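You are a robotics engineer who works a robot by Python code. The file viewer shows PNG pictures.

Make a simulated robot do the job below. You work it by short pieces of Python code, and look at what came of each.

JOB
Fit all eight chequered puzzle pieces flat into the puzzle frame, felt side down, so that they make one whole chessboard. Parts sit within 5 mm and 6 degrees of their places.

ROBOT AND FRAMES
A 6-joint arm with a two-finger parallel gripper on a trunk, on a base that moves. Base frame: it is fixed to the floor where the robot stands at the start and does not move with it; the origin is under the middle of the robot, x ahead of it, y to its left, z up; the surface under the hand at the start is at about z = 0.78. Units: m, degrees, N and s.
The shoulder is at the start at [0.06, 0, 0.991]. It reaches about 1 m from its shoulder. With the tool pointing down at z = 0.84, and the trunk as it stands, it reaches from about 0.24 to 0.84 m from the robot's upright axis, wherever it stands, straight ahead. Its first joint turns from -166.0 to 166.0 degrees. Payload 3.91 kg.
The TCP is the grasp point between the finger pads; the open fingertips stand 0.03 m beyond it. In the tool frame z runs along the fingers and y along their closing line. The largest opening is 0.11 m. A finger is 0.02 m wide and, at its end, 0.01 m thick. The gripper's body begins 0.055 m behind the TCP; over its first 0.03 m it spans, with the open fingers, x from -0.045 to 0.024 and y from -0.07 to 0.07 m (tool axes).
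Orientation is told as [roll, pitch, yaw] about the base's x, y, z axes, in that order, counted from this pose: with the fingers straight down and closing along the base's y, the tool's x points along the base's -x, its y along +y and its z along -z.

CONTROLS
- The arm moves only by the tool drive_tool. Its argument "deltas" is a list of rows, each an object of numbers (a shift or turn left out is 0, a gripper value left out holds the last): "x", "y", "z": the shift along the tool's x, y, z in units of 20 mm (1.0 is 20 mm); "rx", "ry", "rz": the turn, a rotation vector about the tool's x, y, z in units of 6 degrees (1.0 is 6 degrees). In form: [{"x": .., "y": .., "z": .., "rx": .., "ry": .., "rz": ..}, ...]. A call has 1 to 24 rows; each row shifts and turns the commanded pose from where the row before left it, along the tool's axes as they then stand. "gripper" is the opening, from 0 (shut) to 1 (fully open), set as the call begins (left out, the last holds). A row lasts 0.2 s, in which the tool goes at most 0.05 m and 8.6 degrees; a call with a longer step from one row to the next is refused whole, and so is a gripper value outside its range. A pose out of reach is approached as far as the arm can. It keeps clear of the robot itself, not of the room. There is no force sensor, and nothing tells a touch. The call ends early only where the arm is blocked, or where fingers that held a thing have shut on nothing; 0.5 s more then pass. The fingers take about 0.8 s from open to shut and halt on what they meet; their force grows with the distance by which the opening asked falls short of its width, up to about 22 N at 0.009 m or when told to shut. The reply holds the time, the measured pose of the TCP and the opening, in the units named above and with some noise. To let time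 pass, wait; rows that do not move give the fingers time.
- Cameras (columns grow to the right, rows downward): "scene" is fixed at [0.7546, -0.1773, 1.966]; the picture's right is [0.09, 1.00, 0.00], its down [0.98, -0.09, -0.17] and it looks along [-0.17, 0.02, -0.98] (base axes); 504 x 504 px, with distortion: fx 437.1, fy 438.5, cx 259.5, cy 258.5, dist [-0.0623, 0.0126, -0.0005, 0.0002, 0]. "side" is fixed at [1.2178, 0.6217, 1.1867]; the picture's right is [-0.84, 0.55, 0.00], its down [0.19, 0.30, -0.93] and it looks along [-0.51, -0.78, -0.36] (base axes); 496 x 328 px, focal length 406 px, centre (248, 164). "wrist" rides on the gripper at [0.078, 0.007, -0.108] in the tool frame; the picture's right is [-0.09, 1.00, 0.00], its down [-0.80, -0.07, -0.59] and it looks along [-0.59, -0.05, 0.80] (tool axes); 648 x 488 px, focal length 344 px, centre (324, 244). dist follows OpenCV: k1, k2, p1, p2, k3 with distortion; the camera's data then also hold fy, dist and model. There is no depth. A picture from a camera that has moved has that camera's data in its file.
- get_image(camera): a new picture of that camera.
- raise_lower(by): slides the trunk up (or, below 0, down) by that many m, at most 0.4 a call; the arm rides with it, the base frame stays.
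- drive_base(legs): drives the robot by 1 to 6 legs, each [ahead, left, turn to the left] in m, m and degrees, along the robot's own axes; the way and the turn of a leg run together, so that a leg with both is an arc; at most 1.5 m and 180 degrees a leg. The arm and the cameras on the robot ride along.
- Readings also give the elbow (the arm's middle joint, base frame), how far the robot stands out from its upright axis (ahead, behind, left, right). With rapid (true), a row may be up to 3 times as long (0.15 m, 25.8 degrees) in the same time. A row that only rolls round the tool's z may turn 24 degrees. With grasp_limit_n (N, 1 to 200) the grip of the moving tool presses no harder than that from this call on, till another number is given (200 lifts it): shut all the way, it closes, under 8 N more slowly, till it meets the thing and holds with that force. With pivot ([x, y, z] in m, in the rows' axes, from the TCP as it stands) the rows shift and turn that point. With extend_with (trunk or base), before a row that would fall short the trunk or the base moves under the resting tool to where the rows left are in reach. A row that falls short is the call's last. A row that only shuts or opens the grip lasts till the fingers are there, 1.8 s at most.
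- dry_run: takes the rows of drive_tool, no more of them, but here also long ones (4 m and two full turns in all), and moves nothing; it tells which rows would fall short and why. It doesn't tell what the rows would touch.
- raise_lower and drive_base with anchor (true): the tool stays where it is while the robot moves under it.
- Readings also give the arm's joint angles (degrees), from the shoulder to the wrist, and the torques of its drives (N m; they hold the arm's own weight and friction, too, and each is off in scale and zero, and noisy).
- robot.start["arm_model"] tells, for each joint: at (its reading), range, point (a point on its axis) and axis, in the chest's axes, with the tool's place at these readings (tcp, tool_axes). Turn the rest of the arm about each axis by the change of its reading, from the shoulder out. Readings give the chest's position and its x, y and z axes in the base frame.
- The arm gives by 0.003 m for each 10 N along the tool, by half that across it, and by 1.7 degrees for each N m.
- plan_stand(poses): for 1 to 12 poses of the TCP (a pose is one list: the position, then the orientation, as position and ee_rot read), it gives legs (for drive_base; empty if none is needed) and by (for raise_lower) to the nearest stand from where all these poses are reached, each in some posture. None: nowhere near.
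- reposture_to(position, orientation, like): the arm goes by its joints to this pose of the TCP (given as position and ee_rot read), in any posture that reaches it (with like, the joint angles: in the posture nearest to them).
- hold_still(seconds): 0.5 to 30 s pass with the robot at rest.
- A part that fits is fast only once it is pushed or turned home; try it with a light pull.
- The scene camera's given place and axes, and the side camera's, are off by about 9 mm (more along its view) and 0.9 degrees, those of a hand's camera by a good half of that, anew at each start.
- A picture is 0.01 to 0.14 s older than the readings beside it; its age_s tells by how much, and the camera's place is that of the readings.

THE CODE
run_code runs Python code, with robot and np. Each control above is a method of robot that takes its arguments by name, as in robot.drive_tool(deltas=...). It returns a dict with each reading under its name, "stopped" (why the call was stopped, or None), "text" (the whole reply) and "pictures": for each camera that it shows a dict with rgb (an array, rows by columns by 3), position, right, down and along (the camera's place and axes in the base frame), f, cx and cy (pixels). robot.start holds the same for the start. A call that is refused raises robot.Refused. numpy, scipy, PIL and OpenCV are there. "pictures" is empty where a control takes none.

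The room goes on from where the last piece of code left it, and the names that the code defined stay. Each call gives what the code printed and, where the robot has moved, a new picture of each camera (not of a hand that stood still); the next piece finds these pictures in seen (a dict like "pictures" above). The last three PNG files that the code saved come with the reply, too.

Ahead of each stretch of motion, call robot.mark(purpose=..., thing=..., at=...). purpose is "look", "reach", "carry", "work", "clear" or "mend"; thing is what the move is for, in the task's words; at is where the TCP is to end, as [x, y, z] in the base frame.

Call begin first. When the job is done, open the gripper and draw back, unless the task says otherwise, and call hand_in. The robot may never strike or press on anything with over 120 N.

Request:
begin()

```text
The code runs in /workdir/runs/start0.
time: 0.0
position: [0.1823, -0.4318, 1.0629]
ee_rot: [0.0, 0.0, 0.0]
grip_width: 0.11
joint angles: [65.6, 21.1, 0.0, 84.0, 0.0, 74.9, -65.6]
joint torques: [-0.52, -13.09, 1.1, -7.16, -0.83, -0.11, -0.11]
elbow: [0.1046, -0.0994, 1.4073]
trunk travel left (down, up): [-0.406, 0.134]
robot x, y, heading: [-0.002, -0.003, 0.0]
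stands out: [0.292, 0.28, 0.28, 0.502]
chest position: [0.0005, -0.0015, 0.9915]
chest axes: [[1.0, 0.0, 0.0], [0.0, 1.0, 0.0012], [0.0, -0.0012, 1.0]]
at 0 s; pictures: scene, wrist, side
```

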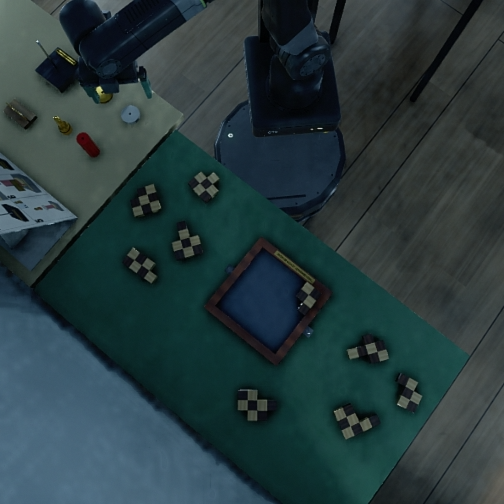

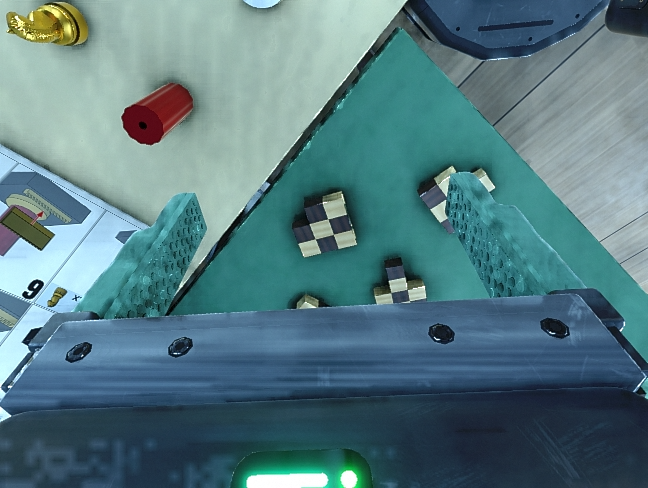

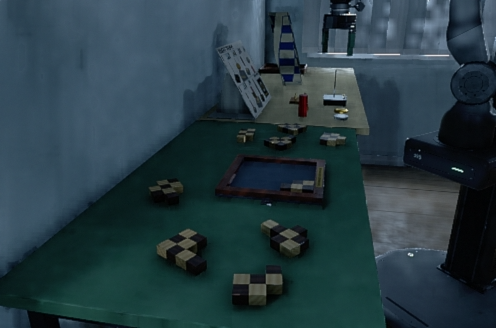

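```python
import cv2, json
from PIL import Image
print(robot.start.keys())
print({k:v for k,v in robot.start.items() if k not in('pictures',)})
for c,p in robot.start['pictures'].items():
    print(c,{k:v for k,v in p.items() if k!='rgb'})
def avg(cam,n=8):
    ims=[];
    for i in range(n):
        r=robot.get_image(camera=cam); p=r['pictures'][cam]; ims.append(p['rgb'].astype(float))
    p=dict(p); p['rgb']=np.mean(ims,0); return p
sc=avg('scene',12); sd=avg('side',12); wr=avg('wrist',6)
def save(a,name,box=None,s=1,g=1.0,gain=1.0):
    if box: a=a[box[1]:box[3],box[0]:box[2]]
    a=np.clip((a*gain/255.)**g*255,0,255).astype(np.float32)
    a=cv2.resize(a,None,fx=s,fy=s,interpolation=cv2.INTER_CUBIC)
    Image.fromarray(np.clip(a,0,255).astype(np.uint8)).save(name)
save(sc['rgb'],'sc.png',(100,150,450,460),4,0.7)
save(sd['rgb'],'sd.png',(130,110,380,320),5,0.7)
save(wr['rgb'],'wr.png',(270,140,520,320),5,0.9)
```

```text
dict_keys(['stopped', 'text', 'time', 'position', 'ee_rot', 'grip_width', 'joint angles', 'joint torques', 'elbow', 'trunk travel left (down, up)', 'robot x, y, heading', 'stands out', 'chest position', 'chest axes', 'pictures', 'arm_model'])
{'stopped': None, 'text': 'time: 0.0\nposition: [0.1823, -0.4318, 1.0629]\nee_rot: [0.0, 0.0, 0.0]\ngrip_width: 0.11\njoint angles: [65.6, 21.1, 0.0, 84.0, 0.0, 74.9, -65.6]\njoint torques: [-0.52, -13.09, 1.1, -7.16, -0.83, -0.11, -0.11]\nelbow: [0.1046, -0.0994, 1.4073]\ntrunk travel left (down, up): [-0.406, 0.134]\nrobot x, y, heading: [-0.002, -0.003, 0.0]\nstands out: [0.292, 0.28, 0.28, 0.502]\nchest position: [0.0005, -0.0015, 0.9915]\nchest axes: [[1.0, 0.0, 0.0], [0.0, 1.0, 0.0012], [0.0, -0.0012, 1.0]]', 'time': 0.0, 'position': [0.1823, -0.4318, 1.0629], 'ee_rot': [0.0, 0.0, 0.0], 'grip_width': 0.11,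 'joint angles': [65.6, 21.1, 0.0, 84.0, 0.0, 74.9, -65.6], 'joint torques': [-0.52, -13.09, 1.1, -7.16, -0.83, -0.11, -0.11], 'elbow': [0.1046, -0.0994, 1.4073], 'trunk travel left (down, up)': [-0.406, 0.134], 'robot x, y, heading': [-0.002, -0.003, 0.0], 'stands out': [0.292, 0.28, 0.28, 0.502], 'chest position': [0.0005, -0.0015, 0.9915], 'chest axes': [[1.0, 0.0, 0.0], [0.0, 1.0, 0.0012], [0.0, -0.0012, 1.0]], 'arm_model': {'at': [65.62, 21.11, 0.0, 83.95, -0.01, 74.93, -65.62], 'range': [[-164.0, 164.0], [-84.0, 118.0], [0.0, 0.0], [2.0, 152.0], [-164.0, 164.0], [-115.0, 115.0], [-172.0, 172.0]], 'point': [[0.06, 0.001, -0.1799], [0.06, 0.0012, 0.0001], [0.0792, -0.0409, 0.1205], [0.1047, -0.0968, 0.4194], [0.1453, -0.1864, 0.3413], [0.1836, -0.4287, 0.278], [0.1836, -0.4288, 0.208]], 'axis': [[0.0, -0.0012, -1.0], [0.9108, 0.4129, -0.0006], [0.0, 0.0, 0.0], [0.9108, 0.4129, -0.0006], [0.3987, -0.8798, -0.2588], [0.9108, 0.4129, -0.0007], [-0.0001, -0.0015, -1.0]], 'slides': [False, False, False, False, False, False, False], 'tcp': [0.1836, -0.429, 0.073], 'tool_axes': [[-1.0, 0.0, 0.0001], [0.0, 1.0, -0.0015], [-0.0001, -0.0015, -1.0]]}}
scene {'position': array([ 0.7546, -0.1773,  1.966 ]), 'right': array([0.0886, 0.9961, 0.    ]), 'down': array([ 0.9811, -0.0872, -0.1727]), 'along': array([-0.172 ,  0.0153, -0.985 ]), 'f': 437.1, 'cx': 259.5, 'cy': 258.5, 'fy': 438.5, 'dist': array([-0.0623,  0.0126, -0.0005,  0.0002,  0.    ]), 'model': 'radial', 'age_s': 0.092}
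wrist {'position': array([ 0.1057, -0.4241,  1.1715]), 'right': array([8.630e-02, 9.962e-01, 6.000e-04]), 'down': array([ 0.8009, -0.0697,  0.5948]), 'along': array([ 0.5926, -0.0509, -0.8039]), 'f': 344.0, 'cx': 324.0, 'cy': 244.0, 'age_s': 0.021}
side {'position': array([1.2178, 0.6217, 1.1867]), 'right': array([-0.8371,  0.547 ,  0.    ]), 'down': array([ 0.1944,  0.2975, -0.9347]), 'along': array([-0.5113, -0.7825, -0.3554]), 'f': 405.9, 'cx': 248.0, 'cy': 164.0, 'age_s': 0.085}
at 0 s; pictures: sc.png, sd.png, wr.png
```

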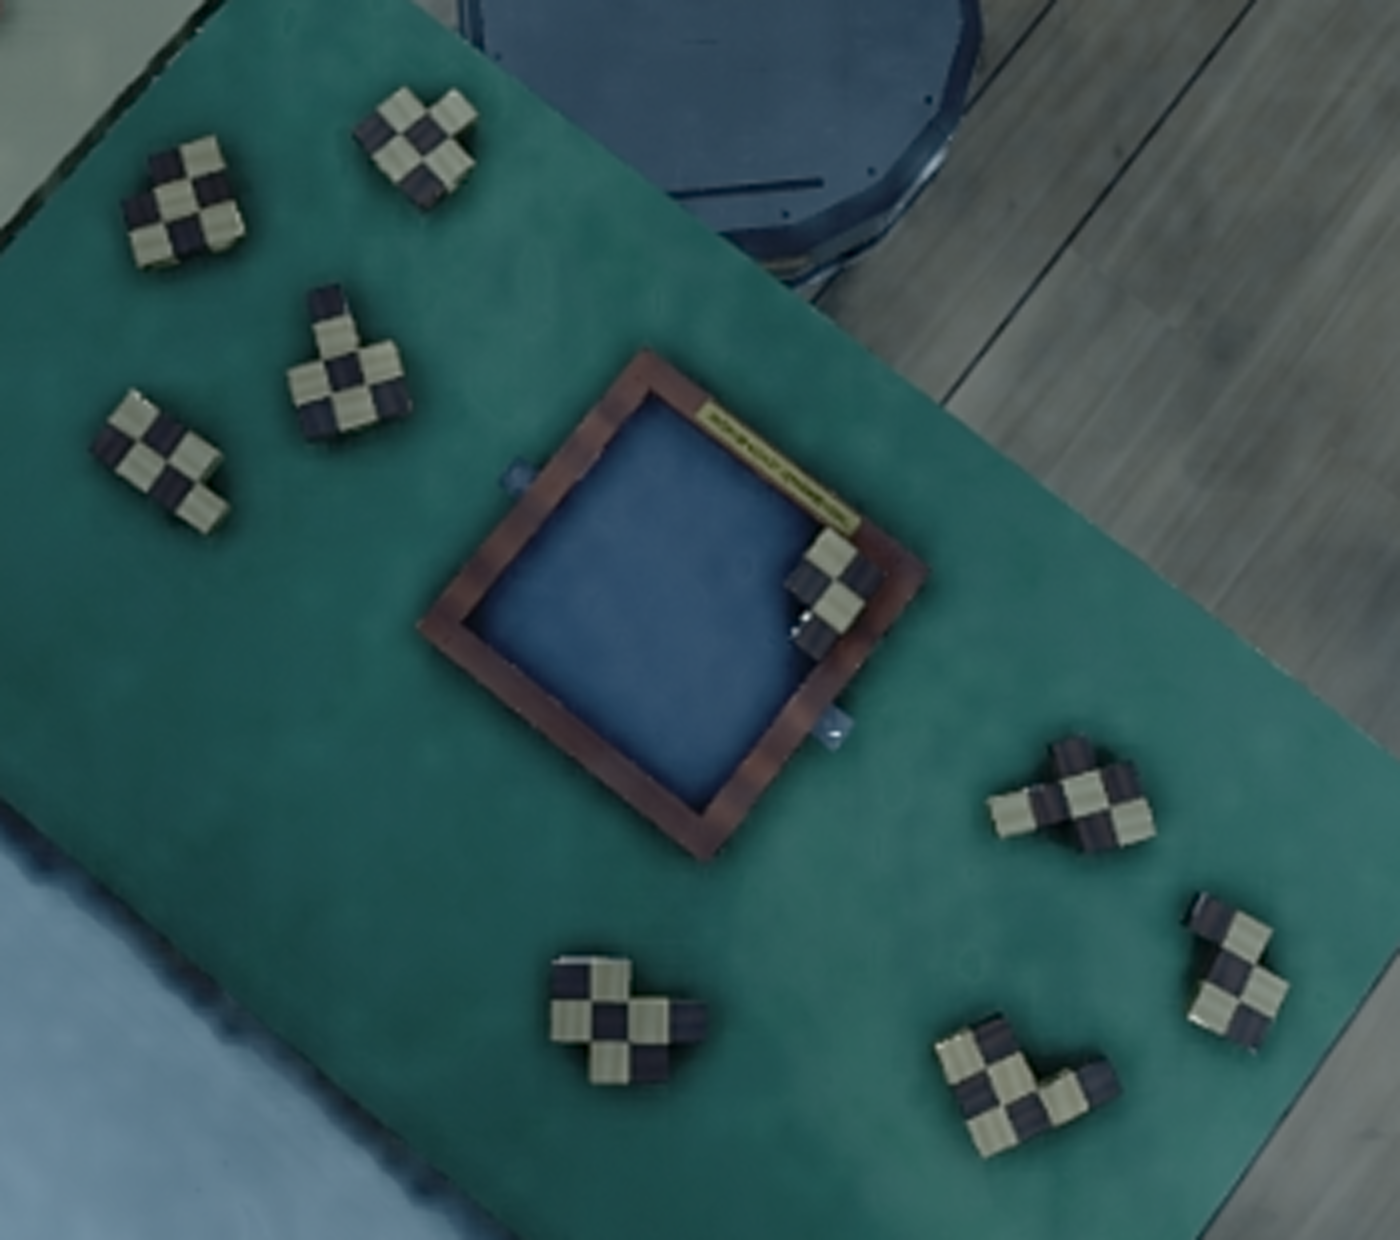

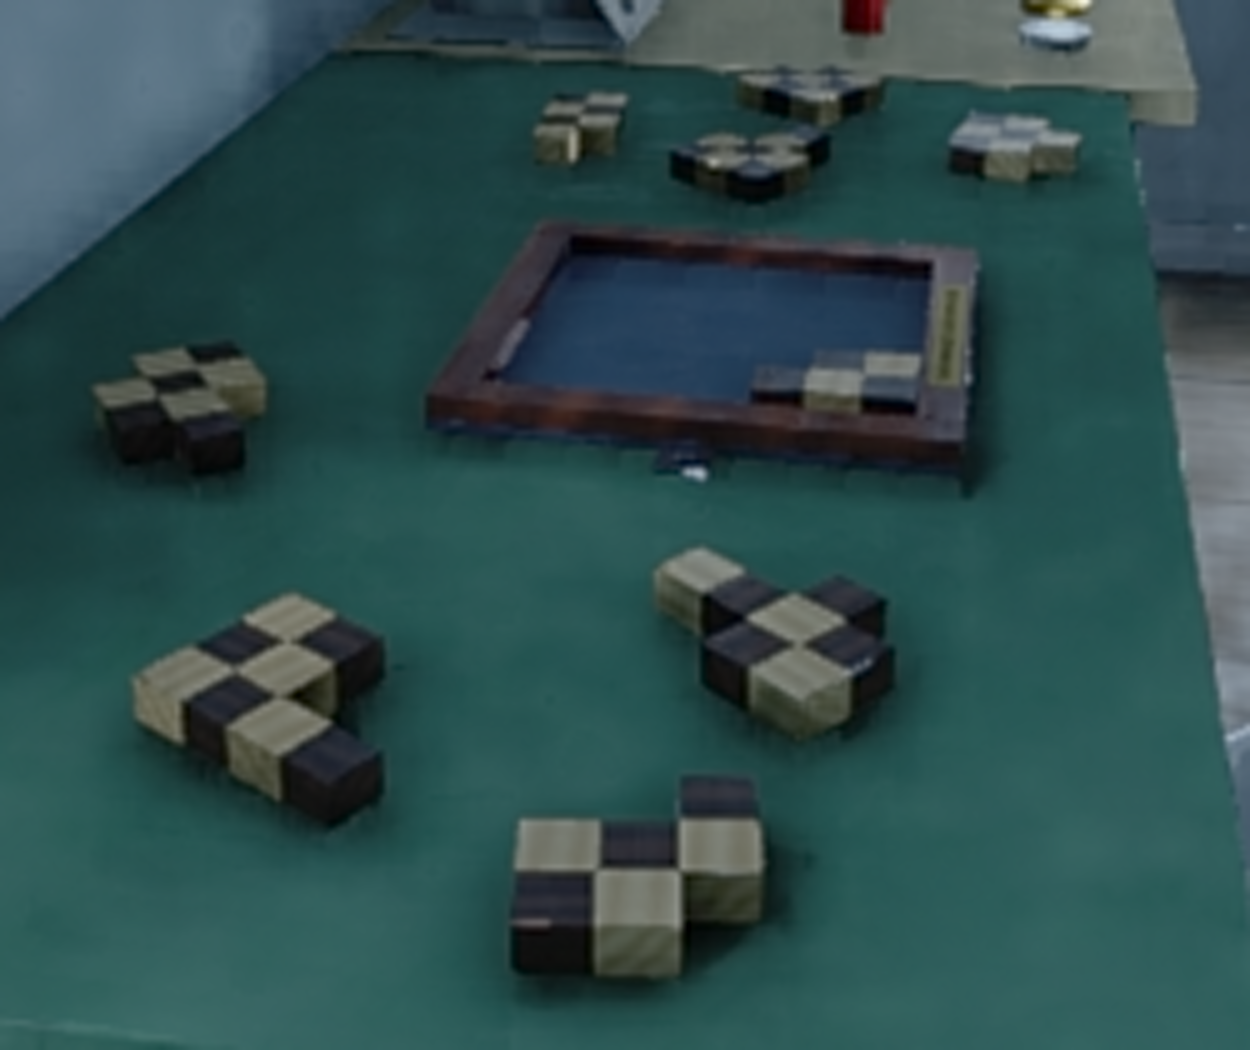

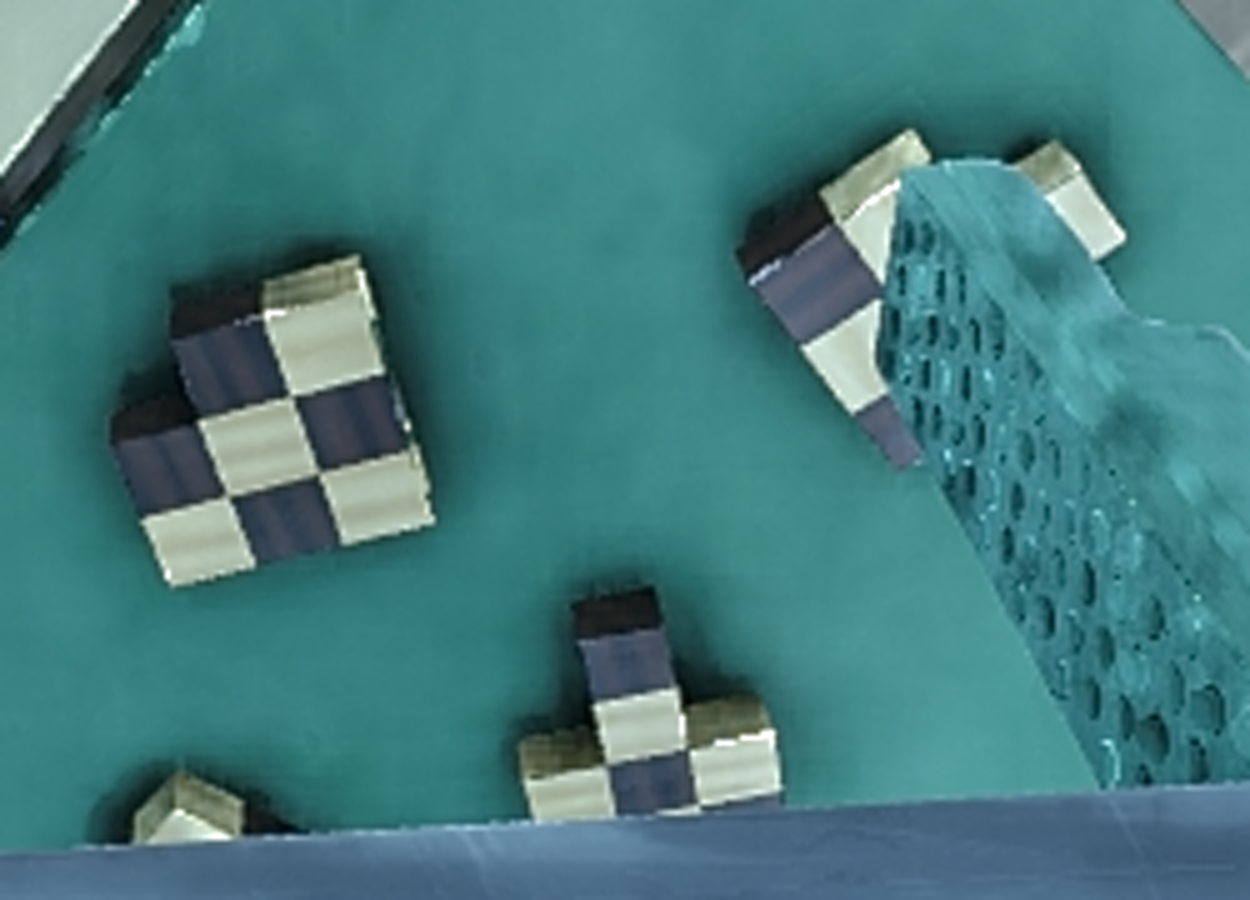

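```python
def camR(p): return np.array([p['right'],p['down'],p['along']],float)
def proj(p,P):
    P=np.asarray(P,float); sh=P.shape[:-1]
    q=(P.reshape(-1,3)-p['position'])@camR(p).T
    x=q[:,0]/q[:,2]; y=q[:,1]/q[:,2]
    if 'dist' in p and p['dist'] is not None:
        k1,k2,p1,p2,k3=p['dist']; r2=x*x+y*y; d=1+k1*r2+k2*r2*r2+k3*r2**3
        x,y=x*d+2*p1*x*y+p2*(r2+2*x*x), y*d+p1*(r2+2*y*y)+2*p2*x*y
    return np.stack([p['f']*x+p['cx'],p.get('fy',p['f'])*y+p['cy']],-1).reshape(*sh,2)
def ray(p,uv):
    uv=np.asarray(uv,float).reshape(-1,2)
    K=np.array([[p['f'],0,p['cx']],[0,p.get('fy',p['f']),p['cy']],[0,0,1]])
    n=cv2.undistortPoints(uv.reshape(-1,1,2),K,np.array(p.get('dist',np.zeros(5)))).reshape(-1,2)
    return np.c_[n,np.ones(len(n))]@np.linalg.inv(camR(p)).T
def unproj(p,uv,z):
    d=ray(p,uv); t=(z-p['position'][2])/d[:,2]
    return p['position']+d*t[:,None]
def ortho(p,c,half,z,res=0.0005,ang=0):
    # image: right = +u, up = +v ; (u,v) = base (x,y) rotated by ang
    hx,hy=(half,half) if np.isscalar(half) else half
    u=np.arange(-hx,hx,res); v=np.arange(hy,-hy,-res)
    U,V=np.meshgrid(u,v); a=np.radians(ang)
    P=np.stack([c[0]+U*np.cos(a)-V*np.sin(a),c[1]+U*np.sin(a)+V*np.cos(a),np.full_like(U,z)],-1)
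    m=proj(p,P).astype(np.float32)
    return cv2.remap(p['rgb'].astype(np.float32),m[...,0],m[...,1],cv2.INTER_CUBIC)
pts=np.array([[650,392],[465,622],[703,815],[886,573]])/4+[100,150]-0.375
F=unproj(sc,pts,0.795); print(F, np.linalg.norm(F-np.roll(F,1,0),axis=1))
print(np.degrees(np.arctan2(*(F[1]-F[0])[[1,0]])))
o=ortho(sc,F.mean(0),(0.6,0.4),0.8,0.0008,ang=45)
save(o,'o.png',g=0.7)
```

```text
[[ 0.52077661 -0.14930308  0.795     ]
 [ 0.6654531  -0.28648667  0.795     ]
 [ 0.80520617 -0.13991973  0.795     ]
 [ 0.6578884  -0.0024433   0.795     ]] [0.20091649 0.19937558 0.20251615 0.20150011]
-43.477222197639804
code1:16: RuntimeWarning: invalid value encountered in power
  a=np.clip((a*gain/255.)**g*255,0,255).astype(np.float32)
code1:18: RuntimeWarning: invalid value encountered in cast
  Image.fromarray(np.clip(a,0,255).astype(np.uint8)).save(name)
at 0 s; pictures: o.png
```

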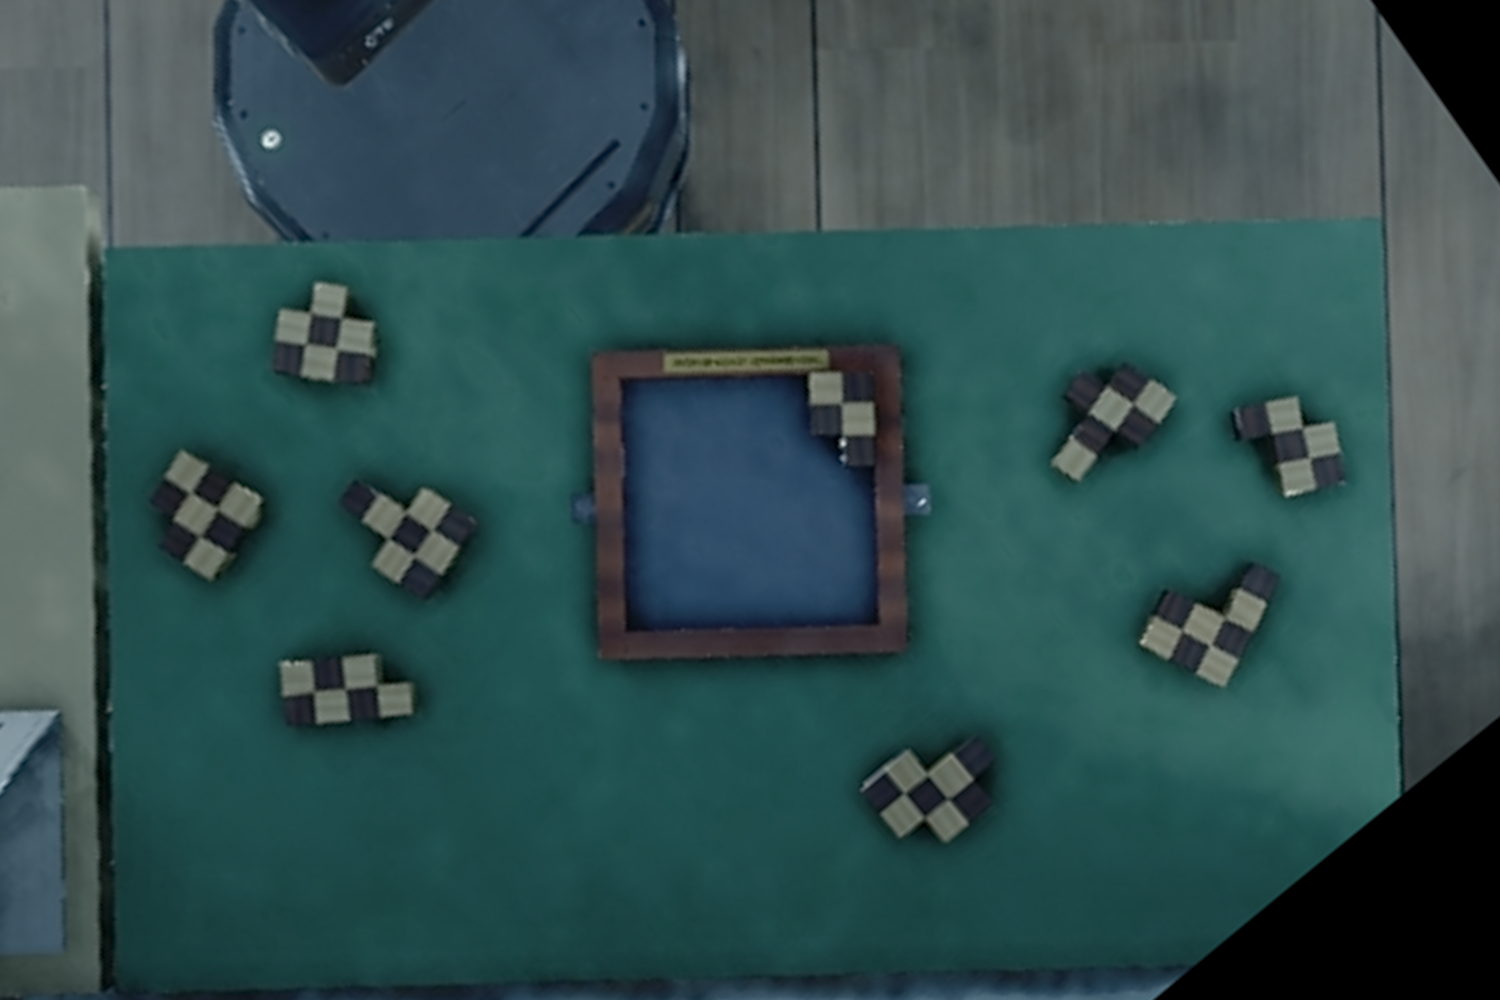

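```python
# cells, parity of light cell, (ref cell, its px in o.png), angle in o.png
PC={
'A':([(1,2),(0,1),(1,1),(2,1),(0,0),(1,0),(2,0)],1,((1,1),(325,330)),-8),
'B':([(0,2),(1,2),(2,2),(0,1),(1,1),(2,1),(1,0),(2,0)],0,((1,1),(197,514)),-32.7),
'C':([(0,1),(1,1),(2,1),(3,1),(2,2),(3,2),(2,0),(3,0)],0,((2,1),(411,535)),-35.5),
'D':([(0,1),(1,1),(2,1),(0,0),(1,0),(2,0),(3,0)],1,((1,0),(332,706)),6),
'E':([(0,1),(1,1),(2,1),(3,1),(0,2),(1,2),(1,0),(2,0)],1,((1,1),(928,796)),42),
'F':([(0,1),(1,1),(2,1),(3,1),(2,2),(2,0),(3,0)],1,((2,1),(1112,408)),53),
'G':([(0,2),(1,2),(1,1),(2,1),(1,0),(2,0)],1,((1,1),(1290,446)),12.5),
'H':([(0,0),(1,0),(2,0),(0,1),(1,1),(2,1),(2,2),(2,3)],0,((1,1),(1203,623)),-27)}
FIX=[(6,7),(7,7),(6,6),(7,6),(7,5)]
def rotc(c,k):
    x,y=c
    for _ in range(k): x,y=-y,x
    return x,y
def placements(n,color=True):
    cells,par=PC[n][:2]; out=[]
    for k in range(4):
        rc=[rotc(c,k) for c in cells]
        for dx in range(-4,12):
            for dy in range(-4,12):
                b=[(x+dx,y+dy) for x,y in rc]
                if all(0<=x<8 and 0<=y<8 and (x,y) not in FIX for x,y in b):
                    light=(sum(cells[0])%2==par)
                    if not color or light==(sum(b[0])%2==1): out.append((k,dx,dy,frozenset(b)))
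    return out
def solve(color=True):
    PL={n:placements(n,color) for n in PC}; sols=[]
    def rec(free,left,cur):
        if not left: sols.append(dict(cur)); return
        c=min(free)
        for n in left:
            for p in PL[n]:
                if c in p[3] and p[3]<=free:
                    cur[n]=p; rec(free-p[3],left-{n},cur); del cur[n]
    rec(frozenset((x,y) for x in range(8) for y in range(8))-set(FIX),set(PC),{})
    return sols
sols=solve(); print(len(sols),len(solve(False)))
for s in sols:
    g=[['#']*8 for _ in range(8)]
    for n,p in s.items():
        for x,y in p[3]: g[7-y][x]=n
    print('\n'.join(' '.join(r) for r in g)); print({n:(p[:3],round((p[0]*90+1.5-PC[n][3]+180)%360-180)) for n,p in s.items()})
save(sc['rgb'],'pl.png',(260,235,335,320),12,0.7)
save(sc['rgb'],'full.png',None,2.5,0.7)
save(sd['rgb'],'fulls.png',None,3,0.7)
```

```text
1 1
H H H A A A # #
H H H A A A # #
H C F F A G G #
H C F F F F G G
C C C F E E G G
C C C E E E B B
D D D E E B B B
D D D D E B B B
{'D': ((0, 0, 0), -4), 'C': ((3, 0, 5), -53), 'H': ((2, 2, 7), -152), 'F': ((2, 5, 5), 128), 'E': ((3, 3, 3), -130), 'A': ((2, 5, 7), -170), 'B': ((3, 5, 2), -56), 'G': ((0, 5, 3), -11)}
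at 0 s; pictures: pl.png, full.png, fulls.png
```

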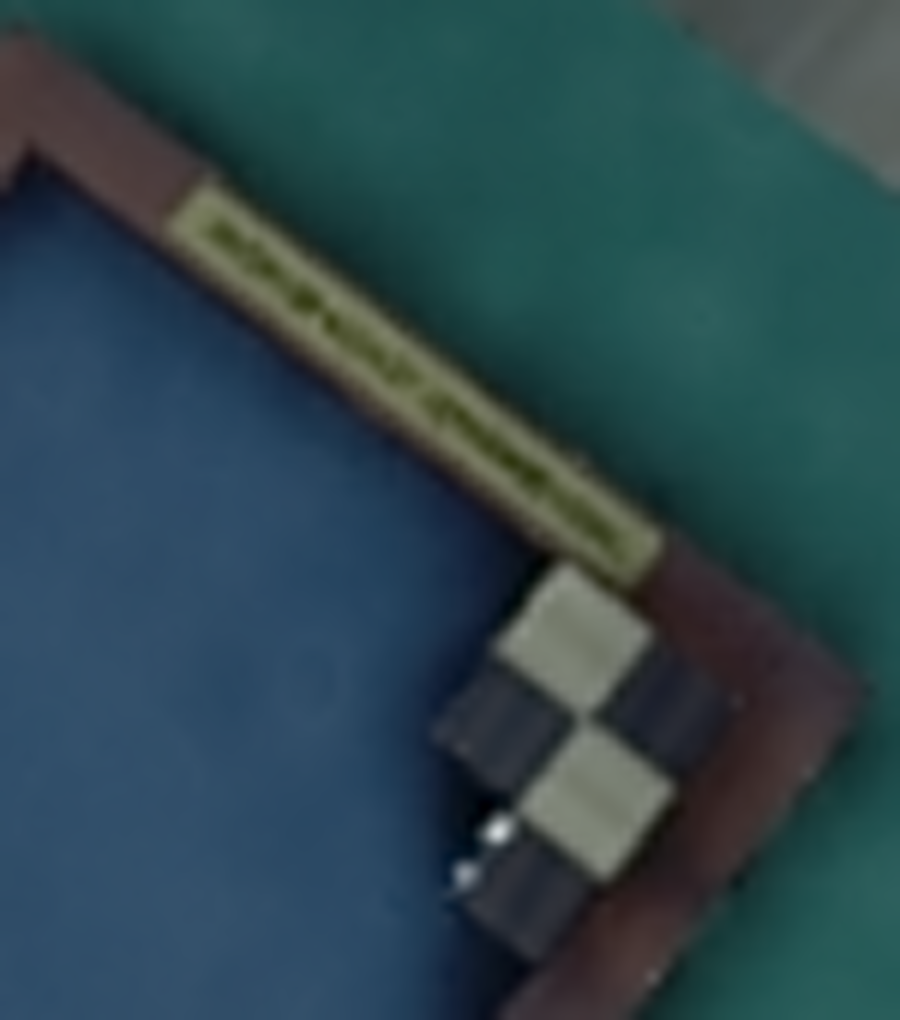

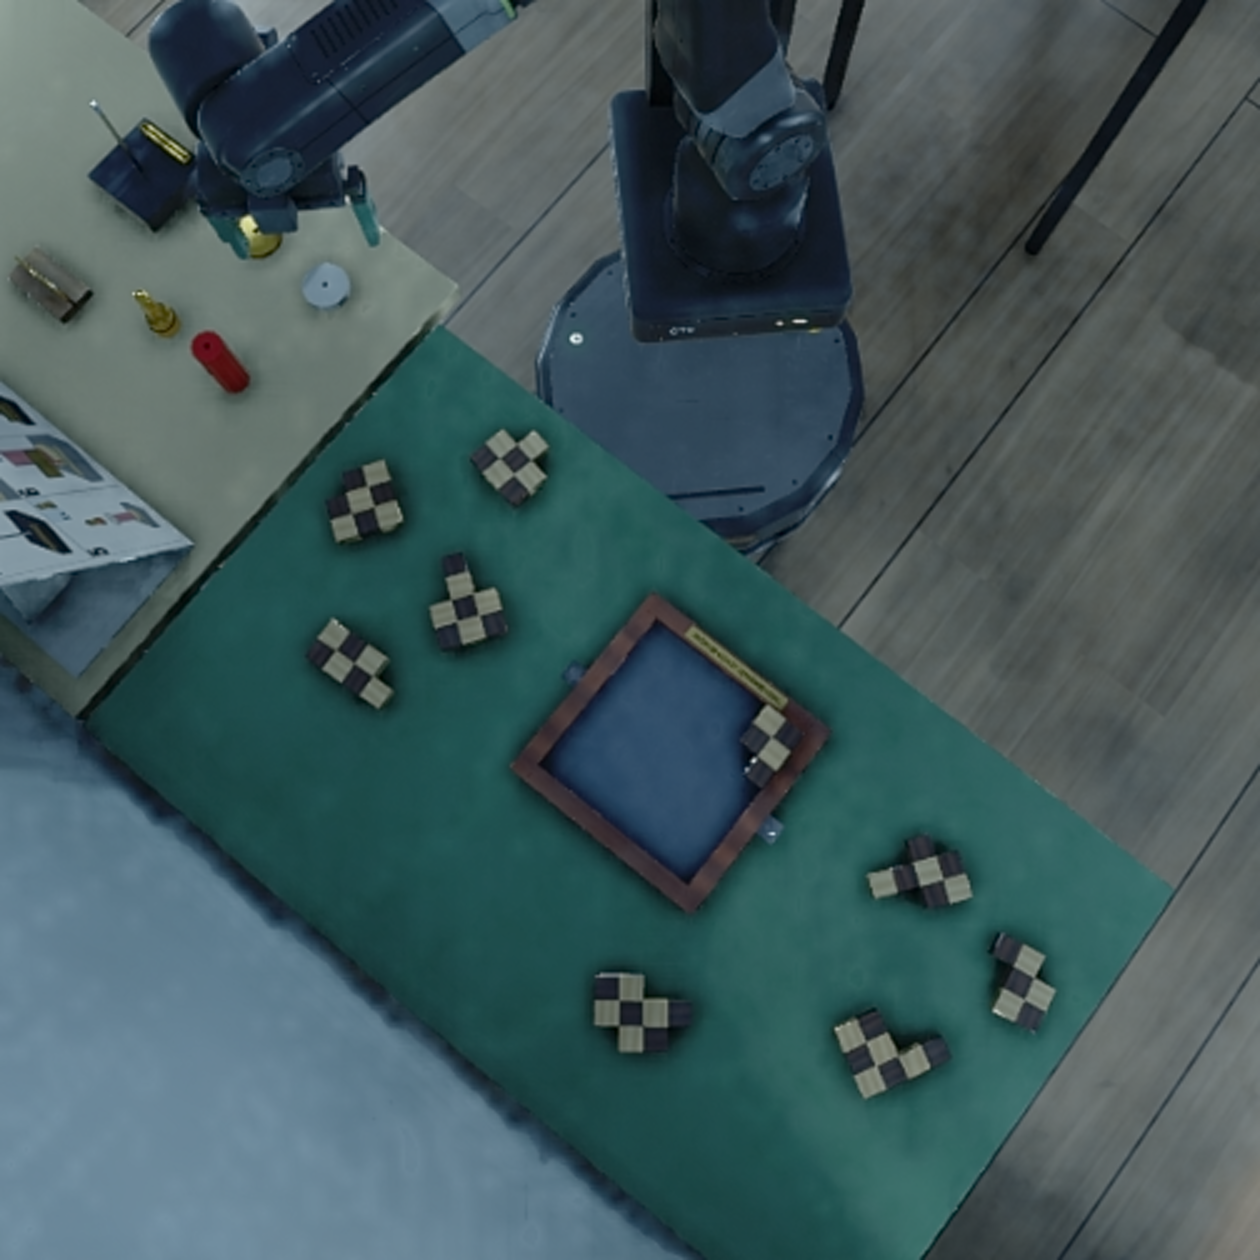

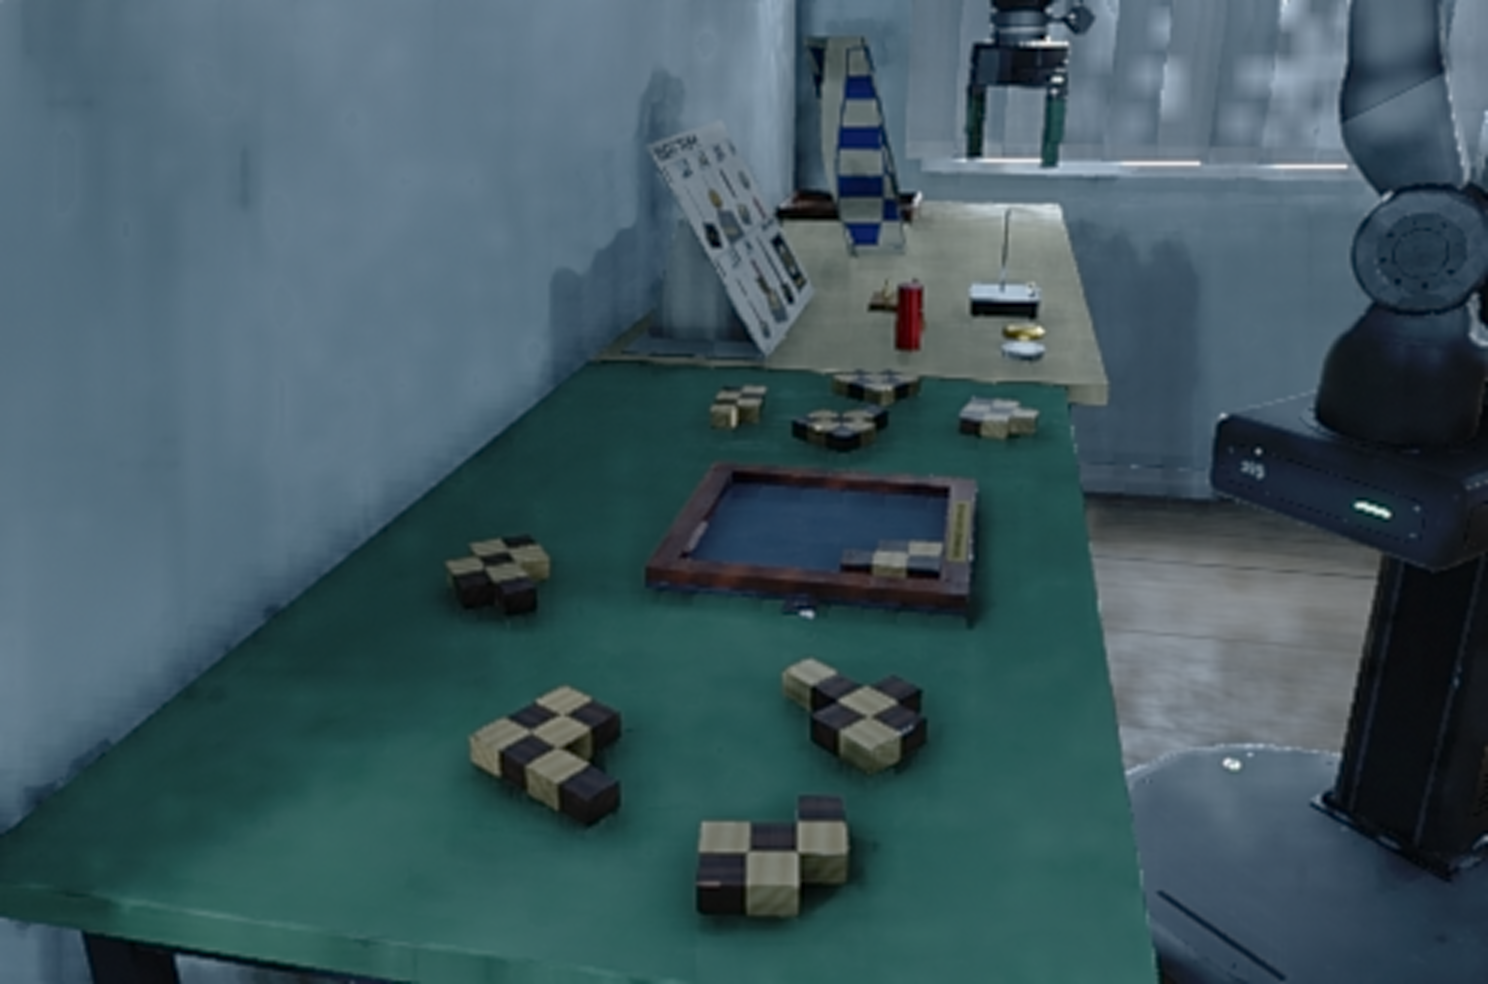

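```python
from scipy.optimize import least_squares
from scipy.spatial.transform import Rotation as Ro
from scipy import ndimage as ndi
import time
def save(a,name,box=None,s=1,g=1.0,gain=1.0):
    if box: a=a[box[1]:box[3],box[0]:box[2]]
    a=np.clip((np.clip(a,0,255)*gain/255.)**g*255,0,255).astype(np.float32)
    a=cv2.resize(a,None,fx=s,fy=s,interpolation=cv2.INTER_CUBIC)
    Image.fromarray(np.clip(a,0,255).astype(np.uint8)).save(name)
SOL=sols[0]
CELLS={n:PC[n][0] for n in PC}; PAR={n:PC[n][1] for n in PC}; REF={n:np.array(PC[n][2][0],float) for n in PC}
CELLS['X']=FIX; PAR['X']=1; REF['X']=np.array([3.5,3.5])
def R2(a): a=np.radians(a); return np.array([[np.cos(a),-np.sin(a)],[np.sin(a),np.cos(a)]])
pose={}
for n in PC:
    px=PC[n][2][1]; xy=F.mean(0)[:2]+R2(45)@np.array([(px[0]-750)*.0008,(500-px[1])*.0008]); pose[n]=np.array([*xy,PC[n][3]+45])
pose['X']=np.array([*F.mean(0)[:2],46.5])
def world(n,ps,g,z,s):
    g=np.asarray(g,float); xy=((g-REF[n])*s)@R2(ps[2]).T+ps[:2]
    return np.concatenate([xy,np.full(g.shape[:-1]+(1,),z)],-1)
def inner_edges(n):
    E=[]
    for c in CELLS[n]:
        for d in((1,0),(0,1)):
            if (c[0]+d[0],c[1]+d[1]) in CELLS[n]:
                sg=-1 if sum(c)%2==PAR[n] else 1   # normal points to the light cell
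                E.append((np.array(c)+np.array(d)/2, sg*np.array(d,float)))
    return E
def lum(p): return p['rgb'].astype(float)@np.array([.45,.45,.1])
def samp(I,uv): return ndi.map_coordinates(I,[uv[...,1],uv[...,0]],order=1,mode='nearest')
def measure(p,n,g2px,w=0.3,ts=(-.25,0,.25),mask=None,minc=25):
    I=lum(p); out=[]; r=np.linspace(-w,w,41); H,W=I.shape
    for m,nn in inner_edges(n):
        tt=np.array([-nn[1],nn[0]])
        for t in ts:
            G=m+tt*(t+np.linspace(-.07,.07,5))[:,None,None]+nn*r[None,:,None]
            uv=g2px(G)
            if uv.min()<1 or uv[...,0].max()>W-2 or uv[...,1].max()>H-2: continue
            if mask is not None and samp(mask.astype(float),uv).max()>0: continue
            pr=samp(I,uv).mean(0); lo=np.median(pr[:7]); hi=np.median(pr[-7:])
            if hi-lo<minc: continue
            k=np.where((pr[:-1]<(lo+hi)/2)&(pr[1:]>=(lo+hi)/2))[0]
            if len(k)!=1: continue
            k=k[0]; rr=r[k]+((lo+hi)/2-pr[k])/(pr[k+1]-pr[k])*(r[1]-r[0])
            out.append([*(m+tt*t),*nn,*g2px(m+tt*t+nn*rr)])
    return np.array(out).reshape(-1,6)
def resid(p,n,ps,z,s,M):
    a=proj(p,world(n,ps,M[:,:2],z,s)); tt=np.c_[-M[:,3],M[:,2]]
    b=proj(p,world(n,ps,M[:,:2]+tt*.1,z,s))-a; b/=np.linalg.norm(b,axis=1)[:,None]
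    d=M[:,4:6]-a
    return d[:,1]*b[:,0]-d[:,0]*b[:,1]
MS={}; ps_sc={}
for n in pose:
    x=np.r_[pose[n],0.0255,0]
    for it in range(4):
        M=measure(sc,n,lambda G:proj(sc,world(n,x[:3],G,0.8,x[3])),w=0.4)
        r=least_squares(lambda y:np.r_[resid(sc,n,y[:3],0.8,y[3],M)-y[4],(y[3]-.0255)*50],x,x_scale=[.001,.001,1,.001,1]); x=r.x
    MS[n]=M; ps_sc[n]=x[:3].copy(); print(n,np.round(x,4),len(M),r.fun.std().round(3))
print(unproj(sc,[[412,100],[333,42]],0))
print(unproj(sc,[[177,130],[469,355],[34,287]],0.78))
rs=[robot.get_image(camera='wrist') for i in range(12)]
for k in('position','ee_rot','joint angles','robot x, y, heading','chest position','grip_width','joint torques','time'):
    a=np.array([r[k] for r in rs if k in r]); print(k,a.mean(0).round(4),a.std(0).round(4))
print(rs[0].keys())
```

```text
A [ 3.25600e-01 -2.90000e-01  3.63994e+01  2.52000e-02 -9.74000e-02] 24 0.051
B [ 0.3566 -0.4663 12.5775  0.0252 -0.1215] 30 0.082
C [ 0.4892 -0.3561 11.293   0.0255 -0.1517] 27 0.06
D [ 5.42100e-01 -4.97900e-01  5.07494e+01  2.54000e-02 -8.16000e-02] 24 0.045
E [ 9.29600e-01 -2.12400e-01  8.37544e+01  2.50000e-02 -1.57100e-01] 27 0.093
F [ 8.14600e-01  1.11800e-01  9.98898e+01  2.51000e-02 -9.49000e-02] 21 0.07
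G [ 9.37300e-01  1.92200e-01  5.65364e+01  2.52000e-02 -1.16500e-01] 18 0.08
H [ 0.9888  0.0419 18.2542  0.0252 -0.1539] 27 0.063
X [ 6.61400e-01 -1.44700e-01  4.60426e+01  2.53000e-02 -5.53000e-02] 15 0.031
[[-3.13098421e-01  6.75974748e-01  2.22044605e-16]
 [-6.65722624e-01  3.24329695e-01 -2.22044605e-16]]
[[ 0.14711246 -0.36566767  0.78      ]
 [ 0.85992991  0.38035419  0.78      ]
 [ 0.57191204 -0.78807329  0.78      ]]
code4:64: RuntimeWarning: Mean of empty slice.
  a=np.array([r[k] for r in rs if k in r]); print(k,a.mean(0).round(4),a.std(0).round(4))
numpy/_core/_methods.py:144: RuntimeWarning: invalid value encountered in scalar divide
  ret = ret.dtype.type(ret / rcount)
numpy/_core/_methods.py:222: RuntimeWarning: Degrees of freedom <= 0 for slice
  ret = _var(a, axis=axis, dtype=dtype, out=out, ddof=ddof,
numpy/_core/_methods.py:180: RuntimeWarning: invalid value encountered in divide
  arrmean = um.true_divide(arrmean, div, out=arrmean,
numpy/_core/_methods.py:214: RuntimeWarning: invalid value encountered in scalar divide
  ret = ret.dtype.type(ret / rcount)
position nan nan
ee_rot nan nan
joint angles nan nan
robot x, y, heading nan nan
chest position nan nan
grip_width nan nan
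joint torques nan nan
time nan nan
dict_keys(['stopped', 'text', 'taken', 'pictures'])
at 0 s; pictures: none, as the robot has not moved
```

```python
print(rs[0]['text'],rs[0]['taken'])
for k in('position','right','down','along'):
    a=np.array([r['pictures']['wrist'][k] for r in rs]); print(k,a.mean(0).round(5),a.std(0).round(5))
print(np.std([r['pictures']['wrist']['rgb'].astype(float) for r in rs],0).mean())
def outline(n):
    L=[]
    for c in CELLS[n]:
        q=np.array(c)+np.array([[-.5,-.5],[.5,-.5],[.5,.5],[-.5,.5]]); L.append(q)
    return np.array(L)
def overlay(p,polys,name,box=None,s=3,g=0.8,col=(255,0,0)):
    a=p['rgb']; box=box or (0,0,a.shape[1],a.shape[0])
    a=a[box[1]:box[3],box[0]:box[2]]; a=((np.clip(a,0,255)/255.)**g*255).astype(np.float32)
    a=np.ascontiguousarray(np.clip(cv2.resize(a,None,fx=s,fy=s,interpolation=cv2.INTER_CUBIC),0,255).astype(np.uint8))
    for P in polys:
        uv=(proj(p,P)-box[:2]+.5)*s-.5
        if np.abs(uv).max()<1e5: cv2.polylines(a,[np.round(uv*16).astype(np.int32)],True,col,1,cv2.LINE_AA,4)
    Image.fromarray(a).save(name)
pol=[q for n in ps_sc for q in world(n,ps_sc[n],outline(n),0.8,0.0252)]
overlay(wr,pol,'ow.png',(250,120,540,330),4); overlay(sd,pol,'os.png',(130,110,380,320),5)
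```

```text
taken 
position [ 0.1057 -0.4241  1.1715] [0. 0. 0.]
right [8.630e-02 9.962e-01 6.000e-04] [0. 0. 0.]
down [ 0.8009 -0.0697  0.5948] [0. 0. 0.]
along [ 0.5926 -0.0509 -0.8039] [0. 0. 0.]
3.622600951190638
at 0 s; pictures: ow.png, os.png
```

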